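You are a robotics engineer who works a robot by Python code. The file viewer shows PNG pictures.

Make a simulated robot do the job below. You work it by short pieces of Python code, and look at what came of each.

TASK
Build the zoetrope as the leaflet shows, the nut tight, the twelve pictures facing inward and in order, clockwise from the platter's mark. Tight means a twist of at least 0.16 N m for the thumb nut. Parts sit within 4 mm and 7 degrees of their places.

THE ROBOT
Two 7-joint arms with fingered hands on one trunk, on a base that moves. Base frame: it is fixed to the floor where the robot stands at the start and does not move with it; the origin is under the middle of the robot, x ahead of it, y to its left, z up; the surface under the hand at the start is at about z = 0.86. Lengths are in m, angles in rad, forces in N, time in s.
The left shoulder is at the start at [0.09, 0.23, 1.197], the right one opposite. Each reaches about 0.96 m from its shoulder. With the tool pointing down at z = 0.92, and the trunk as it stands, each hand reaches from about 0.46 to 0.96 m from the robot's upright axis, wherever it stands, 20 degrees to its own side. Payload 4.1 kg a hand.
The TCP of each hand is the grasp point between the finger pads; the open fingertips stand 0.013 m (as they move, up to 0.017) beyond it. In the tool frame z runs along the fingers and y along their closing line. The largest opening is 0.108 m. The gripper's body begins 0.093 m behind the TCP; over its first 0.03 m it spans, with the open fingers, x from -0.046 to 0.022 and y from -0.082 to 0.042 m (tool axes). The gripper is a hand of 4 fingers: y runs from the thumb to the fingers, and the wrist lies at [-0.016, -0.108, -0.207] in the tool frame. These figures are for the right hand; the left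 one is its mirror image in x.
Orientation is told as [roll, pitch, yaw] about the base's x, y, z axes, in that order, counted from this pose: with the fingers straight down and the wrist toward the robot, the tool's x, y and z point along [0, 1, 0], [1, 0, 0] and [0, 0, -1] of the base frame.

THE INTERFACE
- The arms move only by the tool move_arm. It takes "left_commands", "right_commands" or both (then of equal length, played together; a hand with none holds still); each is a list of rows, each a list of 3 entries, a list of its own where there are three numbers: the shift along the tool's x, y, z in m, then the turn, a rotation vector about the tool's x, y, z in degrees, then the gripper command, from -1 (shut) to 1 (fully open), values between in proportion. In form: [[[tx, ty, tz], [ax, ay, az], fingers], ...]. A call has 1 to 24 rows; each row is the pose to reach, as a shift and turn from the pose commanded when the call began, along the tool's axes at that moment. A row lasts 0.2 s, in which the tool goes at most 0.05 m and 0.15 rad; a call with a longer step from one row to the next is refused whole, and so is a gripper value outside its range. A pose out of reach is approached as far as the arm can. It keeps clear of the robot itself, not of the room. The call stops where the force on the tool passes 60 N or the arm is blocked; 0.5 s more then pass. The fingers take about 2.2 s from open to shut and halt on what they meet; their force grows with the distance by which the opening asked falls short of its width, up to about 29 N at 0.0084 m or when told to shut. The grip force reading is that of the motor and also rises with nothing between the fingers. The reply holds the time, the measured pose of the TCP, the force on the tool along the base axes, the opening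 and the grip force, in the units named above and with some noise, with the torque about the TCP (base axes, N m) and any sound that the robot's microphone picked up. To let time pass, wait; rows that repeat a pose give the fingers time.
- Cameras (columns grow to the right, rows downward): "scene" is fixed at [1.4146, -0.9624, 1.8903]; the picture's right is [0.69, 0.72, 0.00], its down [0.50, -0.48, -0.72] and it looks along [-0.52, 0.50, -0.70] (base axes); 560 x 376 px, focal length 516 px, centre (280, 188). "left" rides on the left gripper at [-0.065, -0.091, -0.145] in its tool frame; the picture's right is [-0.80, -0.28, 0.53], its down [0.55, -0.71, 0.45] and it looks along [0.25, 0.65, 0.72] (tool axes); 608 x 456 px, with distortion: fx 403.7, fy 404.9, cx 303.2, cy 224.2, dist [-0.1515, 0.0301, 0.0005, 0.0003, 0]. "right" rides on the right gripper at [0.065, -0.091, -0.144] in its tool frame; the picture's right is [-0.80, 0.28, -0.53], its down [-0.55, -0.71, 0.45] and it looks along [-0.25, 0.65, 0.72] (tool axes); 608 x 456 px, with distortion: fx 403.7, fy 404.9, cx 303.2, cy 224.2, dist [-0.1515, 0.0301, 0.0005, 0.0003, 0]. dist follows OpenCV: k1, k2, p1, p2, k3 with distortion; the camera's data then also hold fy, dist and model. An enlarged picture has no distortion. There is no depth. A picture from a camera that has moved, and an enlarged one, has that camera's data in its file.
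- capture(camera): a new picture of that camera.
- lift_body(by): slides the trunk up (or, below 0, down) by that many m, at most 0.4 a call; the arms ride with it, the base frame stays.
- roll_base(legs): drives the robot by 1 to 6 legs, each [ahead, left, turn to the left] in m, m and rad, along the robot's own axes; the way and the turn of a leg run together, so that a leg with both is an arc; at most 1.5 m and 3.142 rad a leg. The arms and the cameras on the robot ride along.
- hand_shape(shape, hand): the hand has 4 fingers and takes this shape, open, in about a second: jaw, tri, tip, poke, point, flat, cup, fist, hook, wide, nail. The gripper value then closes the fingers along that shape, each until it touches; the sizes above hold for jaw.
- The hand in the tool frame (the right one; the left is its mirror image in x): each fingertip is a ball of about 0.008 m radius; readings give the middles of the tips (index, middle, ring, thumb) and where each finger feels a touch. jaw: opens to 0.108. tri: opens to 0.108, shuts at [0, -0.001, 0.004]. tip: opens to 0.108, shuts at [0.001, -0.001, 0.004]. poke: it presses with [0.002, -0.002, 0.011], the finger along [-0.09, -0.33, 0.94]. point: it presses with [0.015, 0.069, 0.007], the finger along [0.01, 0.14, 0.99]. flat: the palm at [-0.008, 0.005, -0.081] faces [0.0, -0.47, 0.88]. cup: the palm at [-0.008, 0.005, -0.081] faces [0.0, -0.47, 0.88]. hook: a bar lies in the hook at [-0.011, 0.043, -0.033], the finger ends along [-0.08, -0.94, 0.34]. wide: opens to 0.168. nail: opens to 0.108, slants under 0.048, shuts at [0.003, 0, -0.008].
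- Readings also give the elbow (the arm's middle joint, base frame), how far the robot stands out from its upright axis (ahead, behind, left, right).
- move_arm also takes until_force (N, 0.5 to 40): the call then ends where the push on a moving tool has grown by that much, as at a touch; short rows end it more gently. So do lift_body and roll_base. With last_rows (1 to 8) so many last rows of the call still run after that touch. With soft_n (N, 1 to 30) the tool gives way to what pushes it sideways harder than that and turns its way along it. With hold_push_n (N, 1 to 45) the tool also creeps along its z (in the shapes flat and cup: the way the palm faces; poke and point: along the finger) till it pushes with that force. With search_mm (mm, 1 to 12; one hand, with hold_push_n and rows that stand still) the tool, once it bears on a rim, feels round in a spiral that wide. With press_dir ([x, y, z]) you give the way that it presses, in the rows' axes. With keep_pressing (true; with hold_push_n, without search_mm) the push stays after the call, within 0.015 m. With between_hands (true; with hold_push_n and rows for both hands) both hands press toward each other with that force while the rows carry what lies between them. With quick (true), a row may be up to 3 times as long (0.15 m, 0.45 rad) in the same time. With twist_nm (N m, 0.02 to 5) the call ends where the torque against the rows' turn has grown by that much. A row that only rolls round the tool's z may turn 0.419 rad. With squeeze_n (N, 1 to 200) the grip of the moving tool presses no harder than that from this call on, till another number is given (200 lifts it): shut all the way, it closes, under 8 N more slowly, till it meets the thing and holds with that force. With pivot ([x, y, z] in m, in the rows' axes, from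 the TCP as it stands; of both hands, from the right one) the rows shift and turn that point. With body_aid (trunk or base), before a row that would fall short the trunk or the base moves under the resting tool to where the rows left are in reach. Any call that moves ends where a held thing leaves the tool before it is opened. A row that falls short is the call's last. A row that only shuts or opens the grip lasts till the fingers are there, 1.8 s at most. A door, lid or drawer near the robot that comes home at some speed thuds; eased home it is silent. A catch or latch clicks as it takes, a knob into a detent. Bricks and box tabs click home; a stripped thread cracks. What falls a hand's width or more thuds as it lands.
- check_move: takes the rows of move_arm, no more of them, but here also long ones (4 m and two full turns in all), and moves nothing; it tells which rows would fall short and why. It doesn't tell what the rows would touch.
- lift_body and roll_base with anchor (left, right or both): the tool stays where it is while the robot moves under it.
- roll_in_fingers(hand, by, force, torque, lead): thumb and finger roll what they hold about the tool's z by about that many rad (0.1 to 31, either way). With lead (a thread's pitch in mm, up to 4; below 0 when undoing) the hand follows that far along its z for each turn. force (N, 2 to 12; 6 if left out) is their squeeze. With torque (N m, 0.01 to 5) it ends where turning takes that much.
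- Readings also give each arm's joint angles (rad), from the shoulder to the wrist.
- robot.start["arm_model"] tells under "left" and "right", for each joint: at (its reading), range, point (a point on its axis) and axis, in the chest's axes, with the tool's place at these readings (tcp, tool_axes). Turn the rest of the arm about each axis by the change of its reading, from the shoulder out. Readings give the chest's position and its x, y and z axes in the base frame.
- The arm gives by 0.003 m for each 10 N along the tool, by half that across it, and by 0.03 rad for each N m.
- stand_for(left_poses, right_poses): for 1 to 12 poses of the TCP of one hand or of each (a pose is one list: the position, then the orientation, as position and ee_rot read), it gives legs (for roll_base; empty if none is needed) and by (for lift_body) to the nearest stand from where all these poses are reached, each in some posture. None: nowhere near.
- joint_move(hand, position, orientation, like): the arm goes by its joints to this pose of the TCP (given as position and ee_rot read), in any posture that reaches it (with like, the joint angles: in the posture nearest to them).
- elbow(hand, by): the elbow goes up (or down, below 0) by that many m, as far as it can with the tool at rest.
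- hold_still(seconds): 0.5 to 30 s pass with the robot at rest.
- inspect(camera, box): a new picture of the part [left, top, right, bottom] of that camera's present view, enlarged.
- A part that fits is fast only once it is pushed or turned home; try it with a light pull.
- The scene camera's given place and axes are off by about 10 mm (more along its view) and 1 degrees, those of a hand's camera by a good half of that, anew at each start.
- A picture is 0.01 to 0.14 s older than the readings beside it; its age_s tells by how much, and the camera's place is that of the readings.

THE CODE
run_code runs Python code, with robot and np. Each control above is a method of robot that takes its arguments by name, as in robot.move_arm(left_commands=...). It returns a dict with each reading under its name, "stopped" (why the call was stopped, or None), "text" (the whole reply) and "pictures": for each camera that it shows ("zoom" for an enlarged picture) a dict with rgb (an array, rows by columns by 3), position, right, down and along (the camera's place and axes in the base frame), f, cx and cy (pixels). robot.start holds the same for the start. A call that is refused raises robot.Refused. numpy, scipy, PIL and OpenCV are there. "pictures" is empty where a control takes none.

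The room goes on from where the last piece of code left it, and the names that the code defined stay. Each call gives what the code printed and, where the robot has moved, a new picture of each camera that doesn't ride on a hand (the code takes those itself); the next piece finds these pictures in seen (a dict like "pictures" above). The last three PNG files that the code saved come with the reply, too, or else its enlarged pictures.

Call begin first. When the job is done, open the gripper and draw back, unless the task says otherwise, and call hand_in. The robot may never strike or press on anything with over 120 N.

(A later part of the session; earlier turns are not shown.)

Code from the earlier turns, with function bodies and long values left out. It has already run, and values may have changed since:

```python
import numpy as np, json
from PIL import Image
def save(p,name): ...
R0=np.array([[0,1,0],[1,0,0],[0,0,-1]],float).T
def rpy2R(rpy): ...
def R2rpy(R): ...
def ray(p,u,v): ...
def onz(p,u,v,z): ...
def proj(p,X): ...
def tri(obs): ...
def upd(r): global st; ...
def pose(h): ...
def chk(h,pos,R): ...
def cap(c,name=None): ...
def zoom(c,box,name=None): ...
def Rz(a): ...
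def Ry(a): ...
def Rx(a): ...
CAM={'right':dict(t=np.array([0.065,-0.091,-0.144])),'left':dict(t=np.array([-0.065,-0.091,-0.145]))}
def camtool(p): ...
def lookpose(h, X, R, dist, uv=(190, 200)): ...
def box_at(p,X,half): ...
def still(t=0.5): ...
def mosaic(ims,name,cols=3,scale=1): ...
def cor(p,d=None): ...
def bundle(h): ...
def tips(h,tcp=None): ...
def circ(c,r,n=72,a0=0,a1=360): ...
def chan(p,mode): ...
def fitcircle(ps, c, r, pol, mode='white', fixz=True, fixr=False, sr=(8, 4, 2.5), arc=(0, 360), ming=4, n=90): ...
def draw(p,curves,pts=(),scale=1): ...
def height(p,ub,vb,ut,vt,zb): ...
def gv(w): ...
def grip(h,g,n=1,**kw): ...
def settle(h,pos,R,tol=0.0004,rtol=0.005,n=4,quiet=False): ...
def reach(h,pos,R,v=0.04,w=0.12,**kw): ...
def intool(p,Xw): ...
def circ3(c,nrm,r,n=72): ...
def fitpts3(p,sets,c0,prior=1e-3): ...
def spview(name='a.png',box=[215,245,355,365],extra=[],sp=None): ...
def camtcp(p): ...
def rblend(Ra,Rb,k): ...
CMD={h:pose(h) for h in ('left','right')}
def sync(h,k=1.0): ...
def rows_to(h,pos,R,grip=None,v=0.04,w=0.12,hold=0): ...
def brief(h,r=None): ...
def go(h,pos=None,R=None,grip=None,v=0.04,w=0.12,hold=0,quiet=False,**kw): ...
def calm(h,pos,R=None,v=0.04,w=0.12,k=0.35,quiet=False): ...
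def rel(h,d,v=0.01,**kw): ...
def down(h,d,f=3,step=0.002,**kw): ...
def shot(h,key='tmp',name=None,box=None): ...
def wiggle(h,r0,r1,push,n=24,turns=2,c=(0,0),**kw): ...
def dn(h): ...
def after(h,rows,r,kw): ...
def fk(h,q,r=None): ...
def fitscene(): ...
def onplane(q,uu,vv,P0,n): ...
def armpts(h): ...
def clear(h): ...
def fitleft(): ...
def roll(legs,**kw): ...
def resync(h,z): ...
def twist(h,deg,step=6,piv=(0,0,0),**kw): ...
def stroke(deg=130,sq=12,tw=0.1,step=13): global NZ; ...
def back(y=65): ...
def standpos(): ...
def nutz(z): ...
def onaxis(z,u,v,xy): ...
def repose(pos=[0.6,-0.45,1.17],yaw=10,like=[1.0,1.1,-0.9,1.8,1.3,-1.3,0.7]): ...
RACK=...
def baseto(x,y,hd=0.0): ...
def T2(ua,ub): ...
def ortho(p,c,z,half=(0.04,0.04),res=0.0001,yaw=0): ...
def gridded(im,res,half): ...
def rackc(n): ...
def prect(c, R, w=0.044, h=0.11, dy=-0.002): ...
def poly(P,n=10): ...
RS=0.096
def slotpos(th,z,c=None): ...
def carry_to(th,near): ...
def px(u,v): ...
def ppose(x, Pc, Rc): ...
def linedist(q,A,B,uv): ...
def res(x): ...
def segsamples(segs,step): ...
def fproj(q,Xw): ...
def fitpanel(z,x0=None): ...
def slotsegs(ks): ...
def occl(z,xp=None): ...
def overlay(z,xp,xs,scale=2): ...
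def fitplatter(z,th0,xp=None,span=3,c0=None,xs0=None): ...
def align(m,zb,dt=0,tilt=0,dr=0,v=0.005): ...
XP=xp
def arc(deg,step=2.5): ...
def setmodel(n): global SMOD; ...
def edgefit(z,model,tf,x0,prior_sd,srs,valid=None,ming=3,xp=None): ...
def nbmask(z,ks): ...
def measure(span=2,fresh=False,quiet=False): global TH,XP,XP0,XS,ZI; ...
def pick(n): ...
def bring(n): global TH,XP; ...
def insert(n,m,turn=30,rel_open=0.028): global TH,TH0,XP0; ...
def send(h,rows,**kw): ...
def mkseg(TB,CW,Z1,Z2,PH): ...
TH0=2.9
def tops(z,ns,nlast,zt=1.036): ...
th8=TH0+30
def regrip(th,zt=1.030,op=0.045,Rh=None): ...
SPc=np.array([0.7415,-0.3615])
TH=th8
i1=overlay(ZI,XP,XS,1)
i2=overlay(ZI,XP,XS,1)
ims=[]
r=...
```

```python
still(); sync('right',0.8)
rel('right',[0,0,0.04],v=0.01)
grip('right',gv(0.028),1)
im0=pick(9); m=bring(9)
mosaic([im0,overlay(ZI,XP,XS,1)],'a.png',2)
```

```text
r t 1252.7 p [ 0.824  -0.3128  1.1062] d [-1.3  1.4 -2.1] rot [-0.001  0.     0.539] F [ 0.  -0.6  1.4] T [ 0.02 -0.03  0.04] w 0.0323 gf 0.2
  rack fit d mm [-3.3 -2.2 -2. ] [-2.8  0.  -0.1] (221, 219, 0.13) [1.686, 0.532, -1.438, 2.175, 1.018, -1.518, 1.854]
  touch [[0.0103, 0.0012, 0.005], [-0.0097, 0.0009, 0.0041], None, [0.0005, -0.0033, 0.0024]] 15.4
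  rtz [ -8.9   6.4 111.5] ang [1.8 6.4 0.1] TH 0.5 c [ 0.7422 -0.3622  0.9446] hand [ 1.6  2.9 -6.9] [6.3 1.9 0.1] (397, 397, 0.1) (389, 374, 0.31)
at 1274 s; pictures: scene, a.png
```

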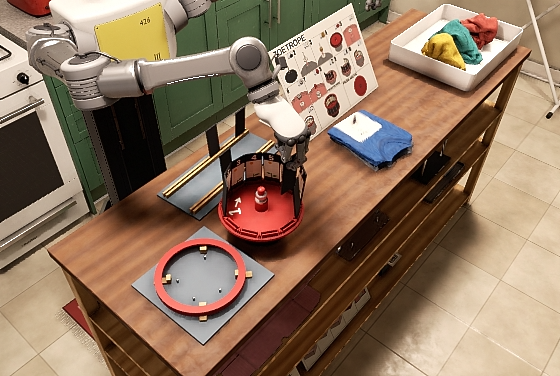

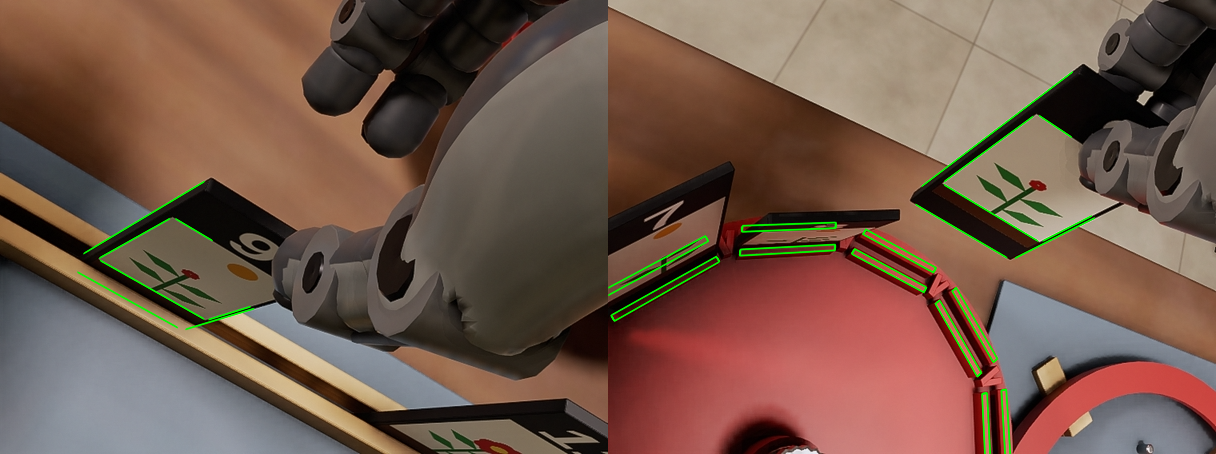

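```python
i1,i2=insert(9,m)
mosaic([i1,i2],'a.png',2); print(TH0)
```

```text
rtz [ -1.7  -0.5 100.5] ang [-0.4  0.2  1.3] TH 0.7 c [ 0.7429 -0.3627  0.9449] hand [ 1.7  2.5 -6.5] [ 6.3  1.3 -1.3] (397, 397, 0.11) (317, 273, 0.35)
  rtz [ 0.9  1.9 12.8] ang [1.8 0.2 0.6] TH 0.8 c [ 0.7419 -0.3617  0.9457] hand [ 1.3  2.6 -6.5] [ 6.6  3.3 -3. ] (306, 294, 0.11) (327, 275, 0.46)
  rtz [ 1.1 -0.6  4. ] ang [-0.2  0.1 -1. ] TH 0.9 c [ 0.7423 -0.3625  0.9455] hand [ 1.1  2.7 -6.5] [ 6.8  2.9 -1.9] (288, 272, 0.1) (339, 271, 0.43)
  rtz [ 0.1 -1.2  2.5] ang [-0.4  0.2 -0.2] TH 0.9 c [ 0.7422 -0.3618  0.9458] hand [ 1.4  2.7 -6.5] [ 6.8  2.7 -1.8] (306, 303, 0.1) (332, 281, 0.4)
  rtz [ 1.5 -0.6  3.6] ang [-0.6 -0.6 -0.9] TH 1.0 c [ 0.7431 -0.3614  0.946 ] hand [ 1.1  2.7 -6.5] [ 6.6  2.1 -0.7] (296, 282, 0.12) (338, 272, 0.42)
  rtz [0.2 0.3 2. ] ang [ 0.1  0.2 -0.3] TH 0.8 c [ 0.7418 -0.3614  0.9461] hand [ 1.1  2.7 -6.5] [ 6.6  2.1 -0.6] (304, 292, 0.13) (329, 294, 0.37)
  depth mm -13.0
  rtz [  1.   -0.7 -12.6] ang [-0.4  0.1 -0.4] TH 0.7 c [ 0.7407 -0.3621  0.944 ] hand [ 1.3  2.8 -6.5] [ 6.6  1.6 -0.6] (299, 293, 0.13) (277, 246, 0.36)
r t 1298.9 p [ 0.8231 -0.3142  1.0309] d [ 0.8  1.6 -0.8] rot [-0.038 -0.116  0.528] F [0.7 0.1 0.8] T [ 0.   -0.02  0.  ] w 0.0012 gf 15.1
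0.7397078829155284
at 1303 s; pictures: scene, a.png
```

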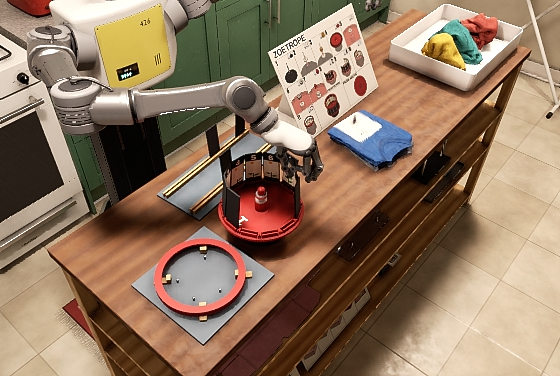

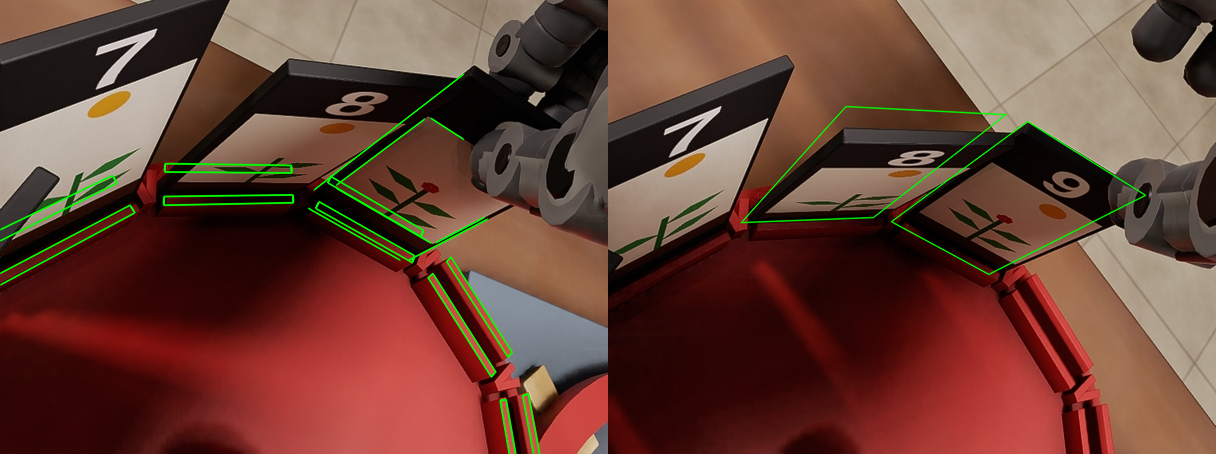

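```python
im0=pick(10); m=bring(10)
mosaic([im0,overlay(ZI,XP,XS,1)],'a.png',2)
```

```text
None [-0.0638, -0.2987, 0.004]
  rack fit d mm [-2.6 -0.8 -2. ] [-2.7  0.1 -0.1] (228, 228, 0.09) [1.604, 0.773, -1.435, 2.318, 0.977, -1.464, 1.77]
  touch [[0.01, -0.0011, 0.005], [-0.0087, -0.0014, 0.005], None, [0.0013, -0.005, 0.003]] 15.4
None [0.0187, -0.3018, -0.005]
  rtz [ -4.    4.  109.8] ang [ 0.7  4.  -0.7] TH 0.7 c [ 0.7411 -0.3624  0.9448] hand [ 0.5 -0.2 -6.1] [4.1 1.  0.4] (397, 397, 0.09) (362, 330, 0.34)
at 1329 s; pictures: scene, a.png
```

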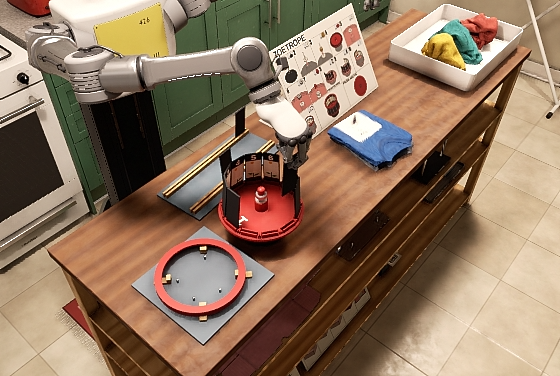

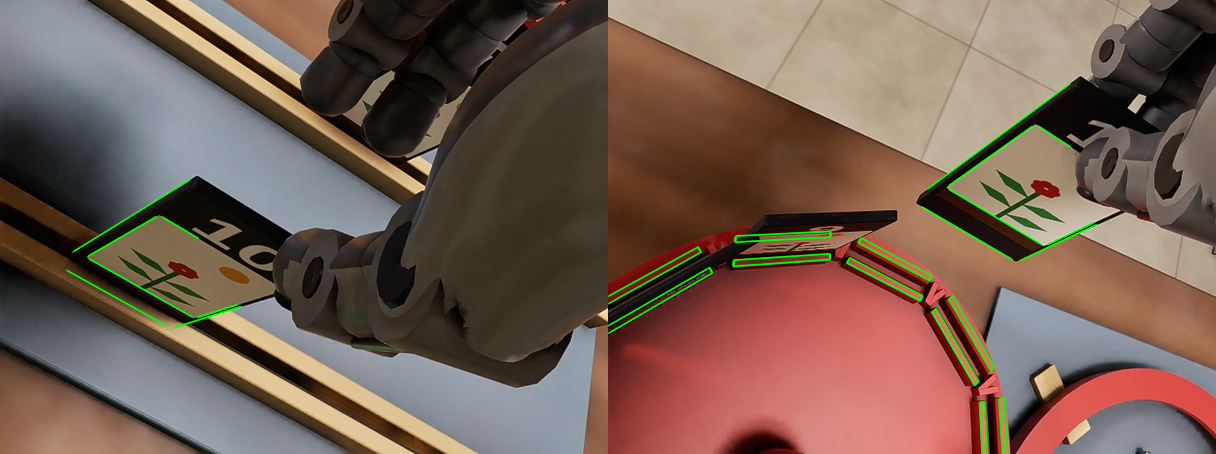

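```python
i1,i2=insert(10,m)
mosaic([i1,i2],'a.png',2); print(TH0)
```

```text
rtz [ -6.   -0.7 102.9] ang [ 0.2  2.6 -2.4] TH 0.9 c [ 0.742  -0.3622  0.9449] hand [ 0.8  0.5 -6.3] [6.4 0.9 2.7] (397, 397, 0.13) (348, 301, 0.34)
  rtz [-0.5  1.1 11.7] ang [ 0.7 -0.6  2.8] TH 0.9 c [ 0.7423 -0.3617  0.9453] hand [ 0.4  0.  -6.3] [5.6 1.9 0.2] (306, 305, 0.12) (317, 265, 0.4)
  rtz [-0.1 -0.1  4.2] ang [ 0.2  0.2 -0.5] TH 1.0 c [ 0.7419 -0.3615  0.9453] hand [ 0.2  0.  -6.3] [5.5 2.3 0.7] (306, 305, 0.12) (319, 264, 0.37)
  depth mm -13.2
  rtz [  1.3  -1.4 -11.6] ang [ 0.4  1.3 -1. ] TH 0.7 c [ 0.7412 -0.3613  0.9437] hand [-0.2  0.4 -6.3] [6.7 2.3 1.1] (300, 297, 0.09) (246, 193, 0.55)
r t 1349.7 p [ 0.8275 -0.3114  1.0302] d [ 0.5  0.4 -0.4] rot [-0.033 -0.1    0.543] F [0.2 0.2 4. ] T [0.01 0.   0.01] w 0.0 gf 15.1
0.6647057416633864
at 1353 s; pictures: scene, a.png
```

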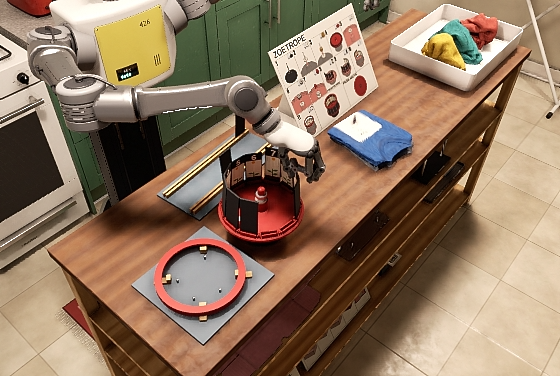

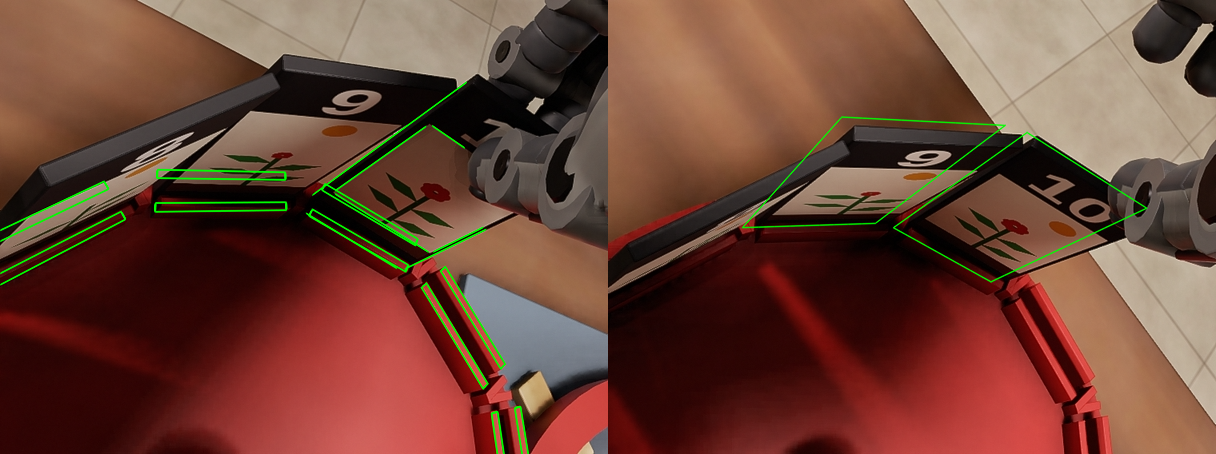

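```python
im0=pick(11); m=bring(11)
mosaic([im0,overlay(ZI,XP,XS,1)],'a.png',2)
```

```text
rack fit d mm [-3.3  0.8 -2. ] [-3.1  0.3 -0.3] (216, 214, 0.15) [1.609, 0.845, -1.449, 2.318, 0.986, -1.417, 1.71]
  touch [[0.009, 0.0, 0.0049], [-0.01, -0.0011, 0.0043], None, [0.0018, -0.0053, 0.002]] 15.4
  rtz [ -7.7   3.8 109.3] ang [1.5 5.3 2.7] TH -0.0 c [ 0.7414 -0.3634  0.9433] hand [-1.1  1.2 -5.3] [ 5.4  1.3 -2.2] (397, 397, 0.09) (326, 310, 0.36)
at 1374 s; pictures: scene, a.png
```

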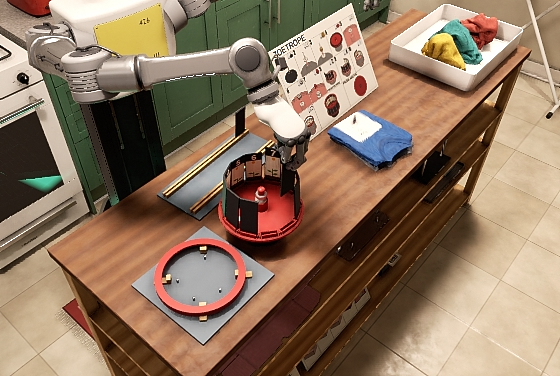

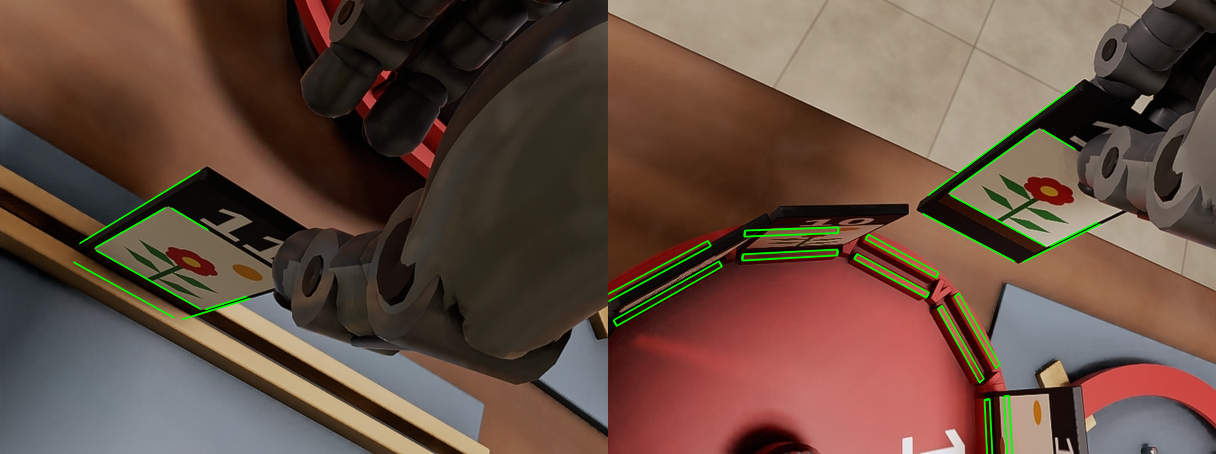

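```python
i1,i2=insert(11,m)
z=shot('right','t'); 
i3=draw(z,[poly(prect(slotpos(TH0+30*k,1.036),Rz(TH0+30*k)@R0,0.0433,0.1032)) for k in (-2,-1,1,2,3,4)],[],1)
mosaic([i1,i2,i3],'a.png',2); print(TH0)
```

```text
rtz [ -1.8  -3.1 104.1] ang [-0.2  0.3  0. ] TH 0.0 c [ 0.7422 -0.3631  0.9436] hand [-1.2  1.2 -5.3] [ 5.4  1.4 -2.3] (397, 397, 0.1) (292, 255, 0.33)
  rtz [-4.3  0.2 12. ] ang [0.9 1.9 1.1] TH 0.0 c [ 0.7417 -0.3608  0.9443] hand [-1.1  1.4 -5.3] [ 7.2  1.4 -2.9] (306, 306, 0.12) (295, 250, 0.29)
  rtz [-0.8  0.   4.7] ang [-0.2  0.3 -0.4] TH 0.0 c [ 0.7422 -0.3623  0.9437] hand [-1.1  1.5 -5.3] [ 7.6  1.2 -2.6] (306, 303, 0.13) (291, 249, 0.3)
  depth mm -1.4
  rtz [ 0.8 -3.3 -2. ] ang [-2.4  0.6 -0.6] TH -1.0 c [ 0.7405 -0.361   0.9424] hand [-1.1  1.6 -5.3] [ 7.8 -1.  -1.5] (292, 283, 0.13) (267, 182, 0.6)
  rtz [ 1.  -1.1  1.9] ang [-1.1 -0.3 -0.1] TH -1.0 c [ 0.7414 -0.3611  0.944 ] hand [-1.4  1.4 -5.3] [ 7.   0.5 -1.9] (273, 261, 0.11) (287, 253, 0.32)
  rtz [-0.8  1.4  4.2] ang [0.6 0.7 0.7] TH -1.3 c [ 0.7428 -0.3624  0.9443] hand [-1.6  1.5 -5.3] [ 7.9  1.2 -2.1] (274, 261, 0.12) (285, 258, 0.38)
  rtz [-0.3 -1.5  2.7] ang [-1.4  0.6  0.4] TH -1.1 c [ 0.7423 -0.3613  0.9446] hand [-1.2  1.3 -5.3] [ 8.5 -0.2 -2.8] (278, 270, 0.1) (285, 249, 0.29)
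  rtz [-0.4 -0.8  2.2] ang [-0.1  0.2 -0.2] TH -1.1 c [ 0.7417 -0.3596  0.9443] hand [-1.   1.3 -5.3] [ 8.5 -0.3 -2.8] (296, 285, 0.1) (291, 270, 0.35)
  depth mm -11.3
  rtz [  0.   -0.1 -10.9] ang [ 0.3 -0.1  0.1] TH -1.8 c [ 0.7412 -0.3606  0.9428] hand [-1.1  1.4 -5.3] [ 8.2  0.1 -2.4] (298, 294, 0.11) (235, 206, 0.4)
r t 1404.3 p [ 0.825  -0.3146  1.0316] d [-1.8 -2.4  0.2] rot [ 0.014 -0.144  0.451] F [-0.2  0.4  0.3] T [ 0.01 -0.01 -0.01] w 0.0006 gf 14.9
-1.7697267322017645
at 1408 s; pictures: scene, a.png
```

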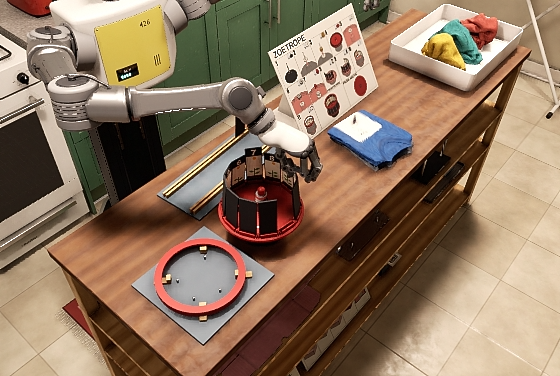

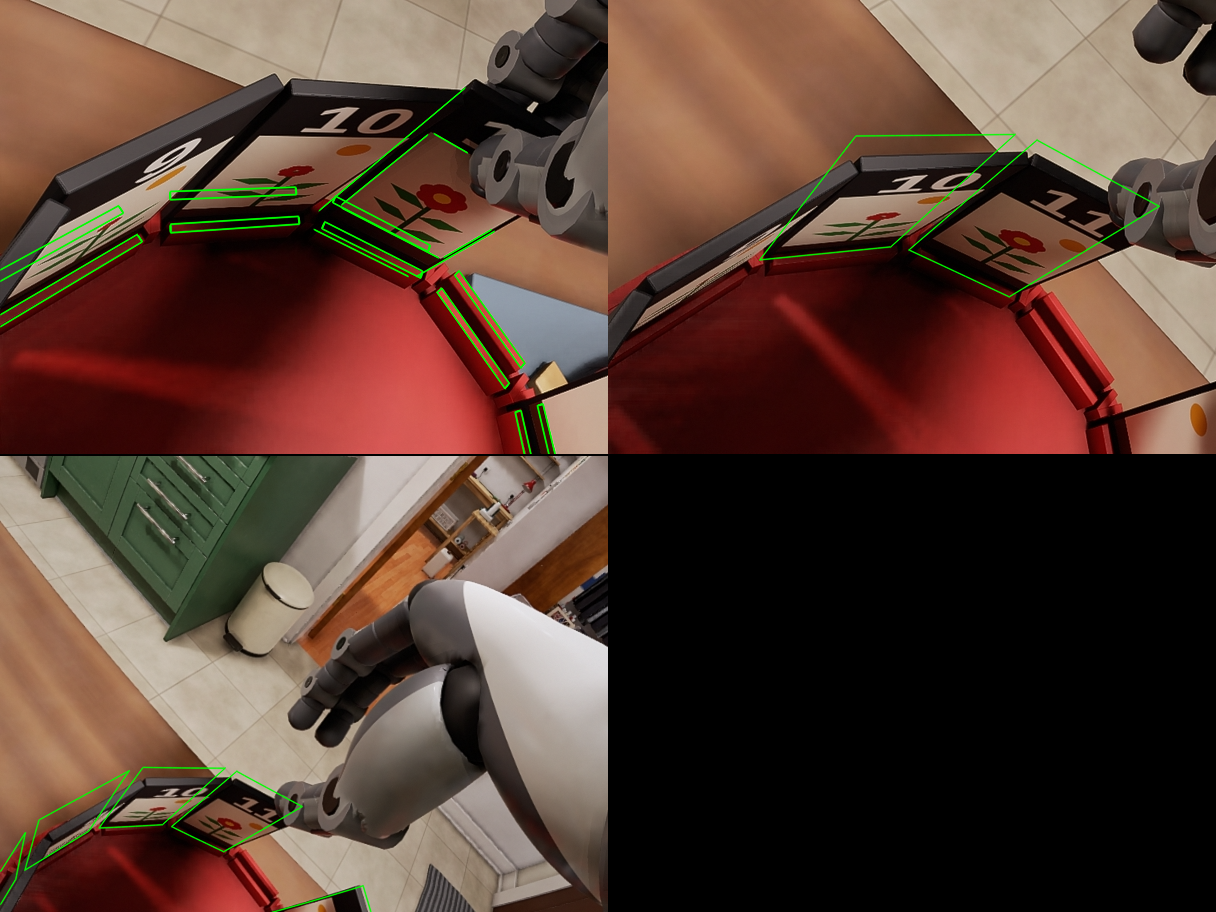

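```python
im0=pick(12); m=bring(12)
z=shot('right','t'); 
i3=draw(z,[poly(prect(slotpos(TH0+30*k,1.036),Rz(TH0+30*k)@R0,0.0433,0.1032)) for k in (-2,-1,1,2,3,4)],[],1)
mosaic([im0,overlay(ZI,XP,XS,1),i3],'a.png',2)
```

```text
None [-0.07, -0.2987, 0.002]
  rack fit d mm [ 5.2  1.3 -2. ] [ 5.3  0.2 -0.6] (222, 221, 0.11) [1.784, 0.489, -1.51, 2.131, 1.061, -1.438, 1.918]
  touch [[0.01, -0.0002, 0.0035], [-0.0102, -0.0004, 0.003], None, [0.0013, -0.0043, 0.0043]] 15.2
None [0.0243, -0.2994, 0.003]
  rtz [-12.2   1.7 113.7] ang [0.7 7.6 5.7] TH -1.7 c [ 0.7414 -0.361   0.9442] hand [-0.7  1.8 -7. ] [ 7.4  0.9 -5.8] (397, 396, 0.12) (259, 219, 0.22)
at 1434 s; pictures: scene, a.png
```

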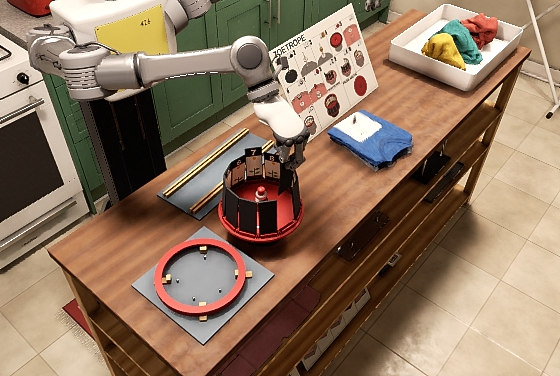

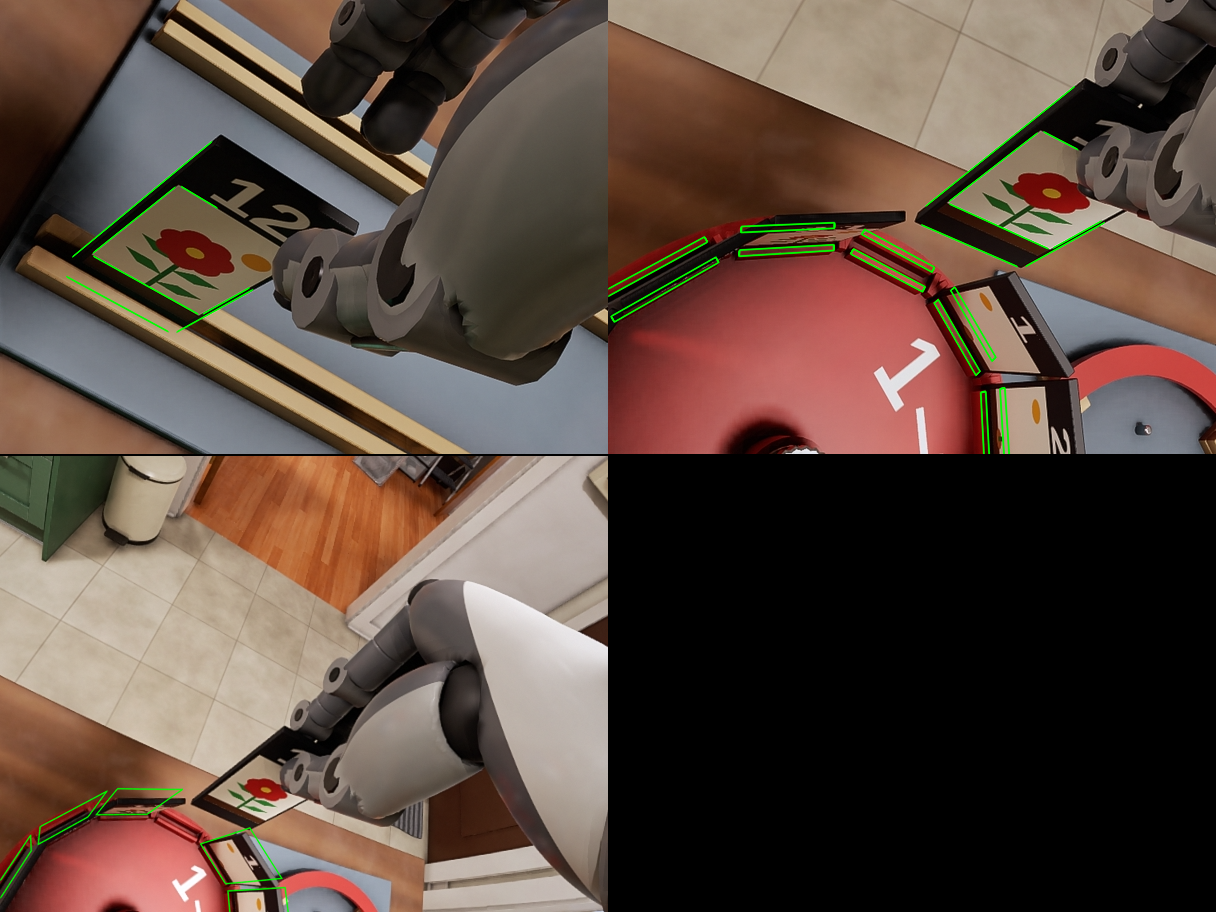

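```python
i1,i2=insert(12,m,turn=0)
z=shot('right','t'); 
i3=draw(z,[poly(prect(slotpos(TH0+30*k,1.036),Rz(TH0+30*k)@R0,0.0433,0.1032)) for k in (-2,-1,0,1,2,3,4)],[],1)
mosaic([i1,i2,i3],'a.png',2); print(TH0,TH)
```

```text
rtz [  0.7   1.9 101.1] ang [0.3 0.1 0.1] TH -1.8 c [ 0.7413 -0.362   0.9442] hand [-0.7  2.  -6.9] [ 7.7  0.9 -5.8] (397, 396, 0.12) (202, 190, 0.21)
  rtz [  1.    0.4 100. ] ang [ 0.3 -0.2  0.1] TH -1.7 c [ 0.7413 -0.3615  0.9444] hand [-0.8  1.8 -6.9] [ 7.3  1.  -5.8] (307, 306, 0.11) (211, 192, 0.21)
  rtz [-1.  -0.3 12.4] ang [ 0.4 -0.  -0.5] TH -1.4 c [ 0.7429 -0.362   0.9436] hand [-1.1  2.1 -6.9] [ 7.3  2.4 -6.6] (278, 267, 0.11) (209, 163, 0.33)
  rtz [ 4.5 -2.6  2.4] ang [-0.5 -1.3 -0.9] TH -0.4 c [ 0.7416 -0.3614  0.944 ] hand [-1.7  1.9 -6.9] [ 6.1  2.1 -6.5] (253, 244, 0.11) (201, 118, 0.82)
Traceback (most recent call last):
  File "code142", line 1, in <module>
    i1,i2=insert(12,m,turn=0)
          ~~~~~~^^^^^^^^^^^^^
  File "code122", line 76, in insert
    align(m,0.012,dt=dt/2,v=0.01); m=measure(); align(m,0.004,dr=0.0004); m=measure()
                                                                            ~~~~~~~^^
  File "code122", line 38, in measure
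    Image.fromarray(overlay(ZI,XP,XS)).save('a.png'); raise Exception('doubtful fit')
                                                      ^^^^^^^^^^^^^^^^^^^^^^^^^^^^^^^
Exception: doubtful fit
at 1446 s; pictures: scene, a.png
```

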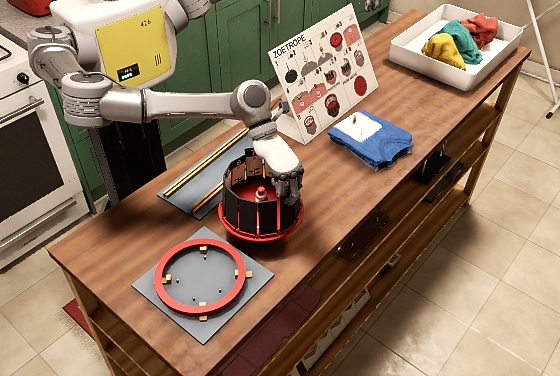

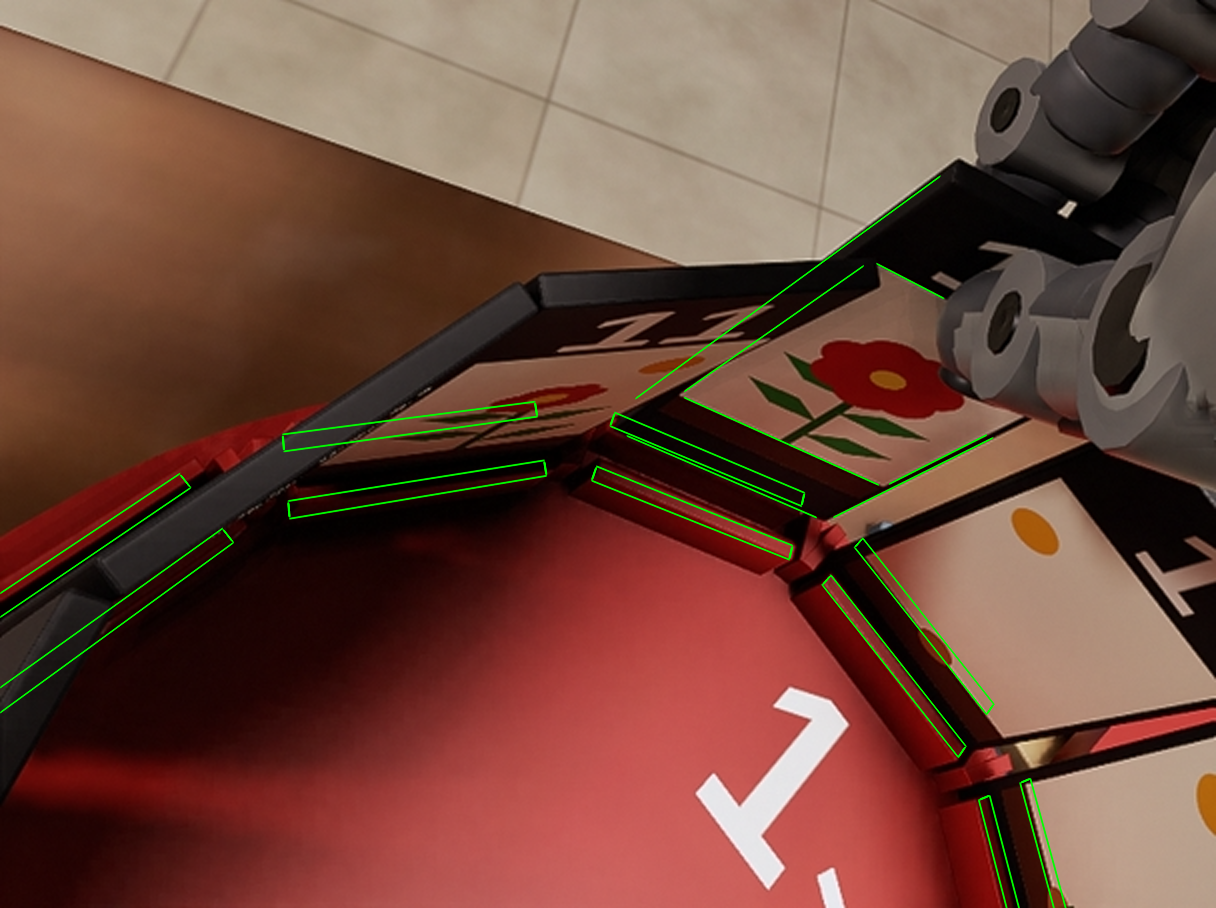

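```python
TH=-1.7
try: m=measure()
except Exception as e: print(e)
z=shot('right','t',None,[170,310,290,400])
mosaic([z,overlay(z,XP,XS,1)],'a.png',2)
```

```text
  rtz [ 4.5 -2.6  2.3] ang [-0.5 -1.3 -0.9] TH -0.4 c [ 0.7416 -0.3612  0.944 ] hand [-1.7  1.9 -6.9] [ 6.1  2.1 -6.5] (253, 244, 0.11) (208, 119, 0.88)
doubtful fit
at 1446 s; pictures: a.png
```

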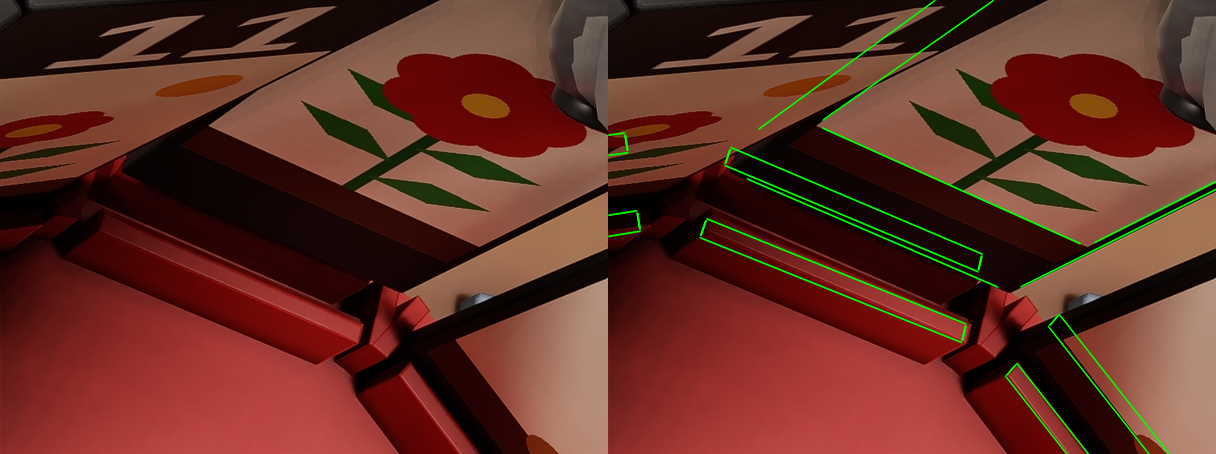

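```python
segs=[]
for k in (-2,-1,0):
    segs+=[s for s in slotsegs([k]) if np.dot((np.array(s[0])+s[1])/2,Rz(30*k)[:,0])<RS]
SMOD=segsamples(segs,0.001)
TH=-1.7
try: m=measure(span=1)
except Exception as e: print(e)
z=shot('right','t',None,[170,310,290,400])
mosaic([overlay(ZI,XP,XS,1),overlay(z,XP,XS,1)],'a.png',2)
```

```text
rtz [ 3.9 -2.1  2.5] ang [-0.5 -1.3  0.3] TH -1.6 c [ 0.7423 -0.3597  0.9439] hand [-1.7  1.9 -6.9] [ 6.1  2.1 -6.5] (252, 243, 0.11) (211, 188, 0.23)
at 1446 s; pictures: a.png
```

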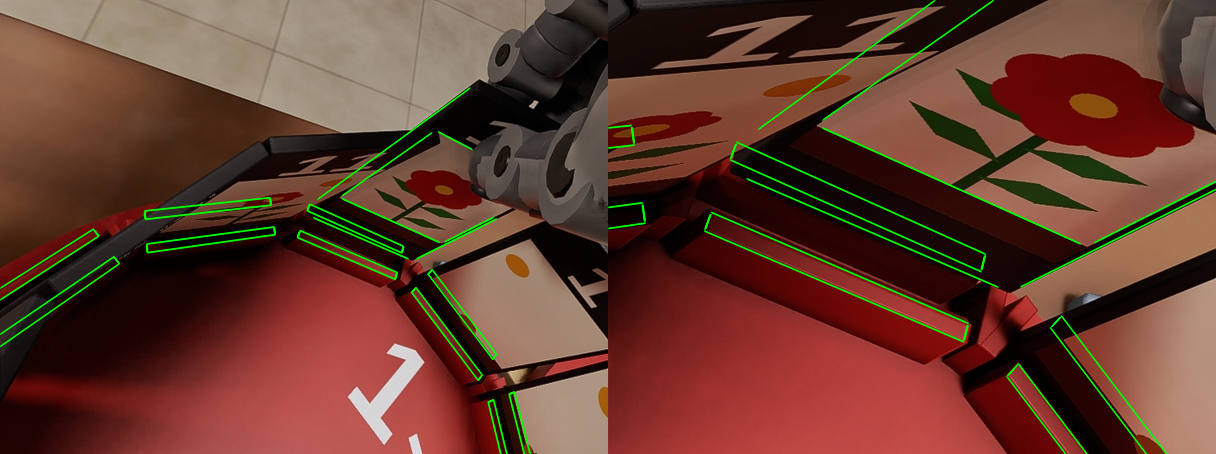

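```python
for j in range(4):
    if abs(m[0][1])<0.0004 and abs(m[0][0])<0.0012 and abs(m[1]).max()<1.2: break
    align(m,0.003,dr=0.0004); m=measure(span=1)
brief('right')
z0=CMD['right'][0][2]; h0=m[0][2]
r=down('right',h0+0.016,2.0,0.001); depth=h0-(z0-CMD['right'][0][2]); print('  depth mm',round(depth*1000,1))
still(); m=measure(span=1)
mosaic([overlay(ZI,XP,XS,1),shot('right','t',None,[170,310,290,400])],'a.png',2)
```

```text
rtz [-0.7 -0.4  2.4] ang [-0.1 -0.3  1.6] TH -1.8 c [ 0.7419 -0.3613  0.9445] hand [-1.4  1.6 -6.9] [ 5.7  2.  -7.8] (285, 272, 0.13) (200, 167, 0.21)
  rtz [ 0.7 -0.2  2.9] ang [ 0.1  0.3 -0.7] TH -1.7 c [ 0.7411 -0.3614  0.9443] hand [-1.7  1.8 -6.9] [ 6.1  2.4 -7.3] (249, 231, 0.13) (221, 193, 0.16)
r t 1449.1 p [ 0.838  -0.3626  1.0447] d [ 1.  -0.4  0. ] rot [-0.032 -0.104 -0.168] F [-1.3  0.1 -0.4] T [-0.01  0.04  0.02] w 0.0 gf 14.9
r t 1453.2 p [ 0.8368 -0.3627  1.028 ] d [-0.2 -0.5  0. ] rot [-0.032 -0.104 -0.168] F [-0.6 -0.3  1.5] T [ 0.02  0.01 -0.01] w 0.0 gf 15.4
  depth mm -13.8
  rtz [  0.9  -0.8 -12.1] ang [ 0.3  0.3 -1.3] TH -1.3 c [ 0.7413 -0.3614  0.9447] hand [-1.8  1.7 -6.9] [ 6.2  2.5 -7.1] (305, 278, 0.15) (139, 123, 0.23)
Traceback (most recent call last):
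  File "code145", line 7, in <module>
    still(); m=measure(span=1)
               ~~~~~~~^^^^^^^^
  File "code122", line 38, in measure
    Image.fromarray(overlay(ZI,XP,XS)).save('a.png'); raise Exception('doubtful fit')
                                                      ^^^^^^^^^^^^^^^^^^^^^^^^^^^^^^^
Exception: doubtful fit
at 1454 s; pictures: scene, a.png
```

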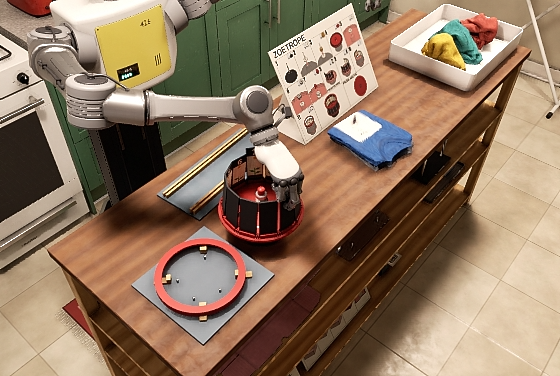

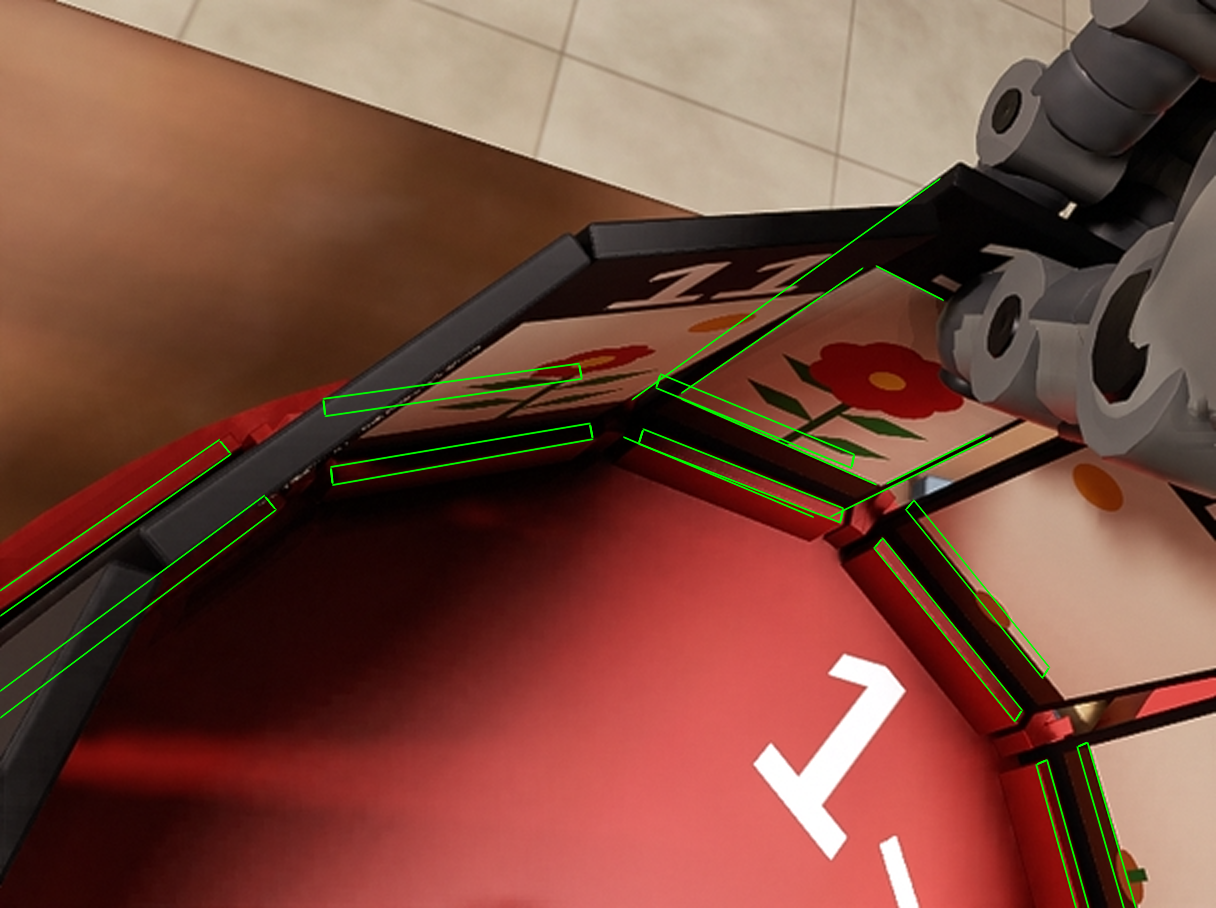

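```python
r=go('right',None,None,hold=6,hold_push_n=3.5,press_dir=dn('right'))
rel('right',[0,0,0.002],hold=1,quiet=True)
r=grip('right',gv(0.028),2)
rel('right',[0,0,0.05],v=0.01,quiet=True); still(); sync('right',0.5)
TH12=-1.5
SPc=np.array([0.7415,-0.3613])
Rl=Rz(-10)@Ry(25)@R0
print(Rl@CAM['right']['R'][:,2])
for Rl in [Rz(-20)@Ry(20)@R0,Rz(-20)@Ry(30)@R0,Rz(0)@Ry(25)@R0]:
    P=lookpose('right',[*SPc,1.0],Rl,0.36,(150,290)); print(P,P+Rl@CAM['right']['t'],chk('right',P,Rl)['text'][:300])
```

```text
r t 1455.7 p [ 0.8376 -0.3622  1.028 ] d [0.6 0.  0. ] rot [-0.032 -0.104 -0.168] F [ 0.  -0.2  3.9] T [0.   0.03 0.03] w 0.0 gf 15.2
[ 0.2376 -0.2939 -0.9258]
[ 0.7375 -0.4174  1.1926] [ 0.7261 -0.3434  1.3592] every row is in reach
right fingertips at the last pose, as now bent (base frame): [[0.76, -0.414, 1.178], [0.754, -0.432, 1.179], [0.742, -0.447, 1.249], [0.718, -0.41, 1.195]]
[ 0.7687 -0.4288  1.187 ] [ 0.785  -0.3649  1.3573] every row is in reach
right fingertips at the last pose, as now bent (base frame): [[0.789, -0.424, 1.169], [0.783, -0.442, 1.17], [0.783, -0.461, 1.241], [0.751, -0.422, 1.193]]
[ 0.7737 -0.4154  1.1905] [ 0.7523 -0.3498  1.3597] every row is in reach
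right fingertips at the last pose, as now bent (base frame): [[0.793, -0.405, 1.174], [0.793, -0.424, 1.175], [0.793, -0.442, 1.246], [0.754, -0.416, 1.195]]
at 1460 s; pictures: scene
```

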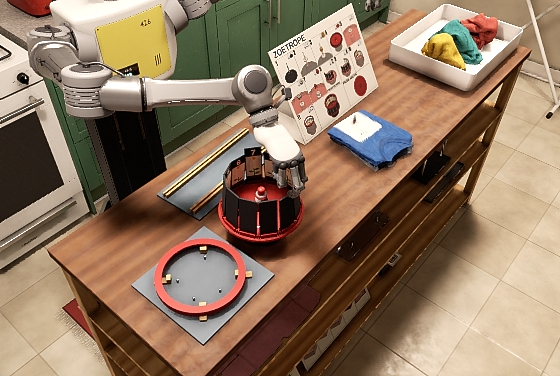

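```python
RL=Rz(0)@Ry(22)@R0
PL=lookpose('right',[*SPc,1.0],RL,0.40,(140,280)); print(PL,PL+RL@CAM['right']['t'])
rel('right',[0,0,0.05],v=0.02,quiet=True)
calm('right',PL,RL,v=0.03)
z=shot('right','top'); 
def alltops(zt=1.038,th12=None):
    th12=TH12 if th12 is None else th12
    out=[]
    for n in range(1,13):
        th=th12+30*(12-n); c=slotpos(th,zt,SPc); S=Rz(th)
        out.append(np.array([c+S@[a*0.0025,b*0.02165,0] for a,b in [(1,1),(1,-1),(-1,-1),(-1,1)]]))
    return out
z2=shot('right','top2',None,[0,130,400,430])
Image.fromarray(draw(z2,alltops(),[],2)).save('a.png'); save(z,'b.png')
```

```text
[ 0.7596 -0.4264  1.232 ] [ 0.7293 -0.3608  1.3998]
r t 1463.9 p [ 0.7608 -0.4265  1.228 ] d [ 1.2 -0.1 -4. ] rot [0.    0.384 0.002] F [-0.5 -0.3  0. ] T [0.01 0.   0.  ] w 0.0282 gf 0.1
at 1464 s; pictures: scene, a.png, b.png
```

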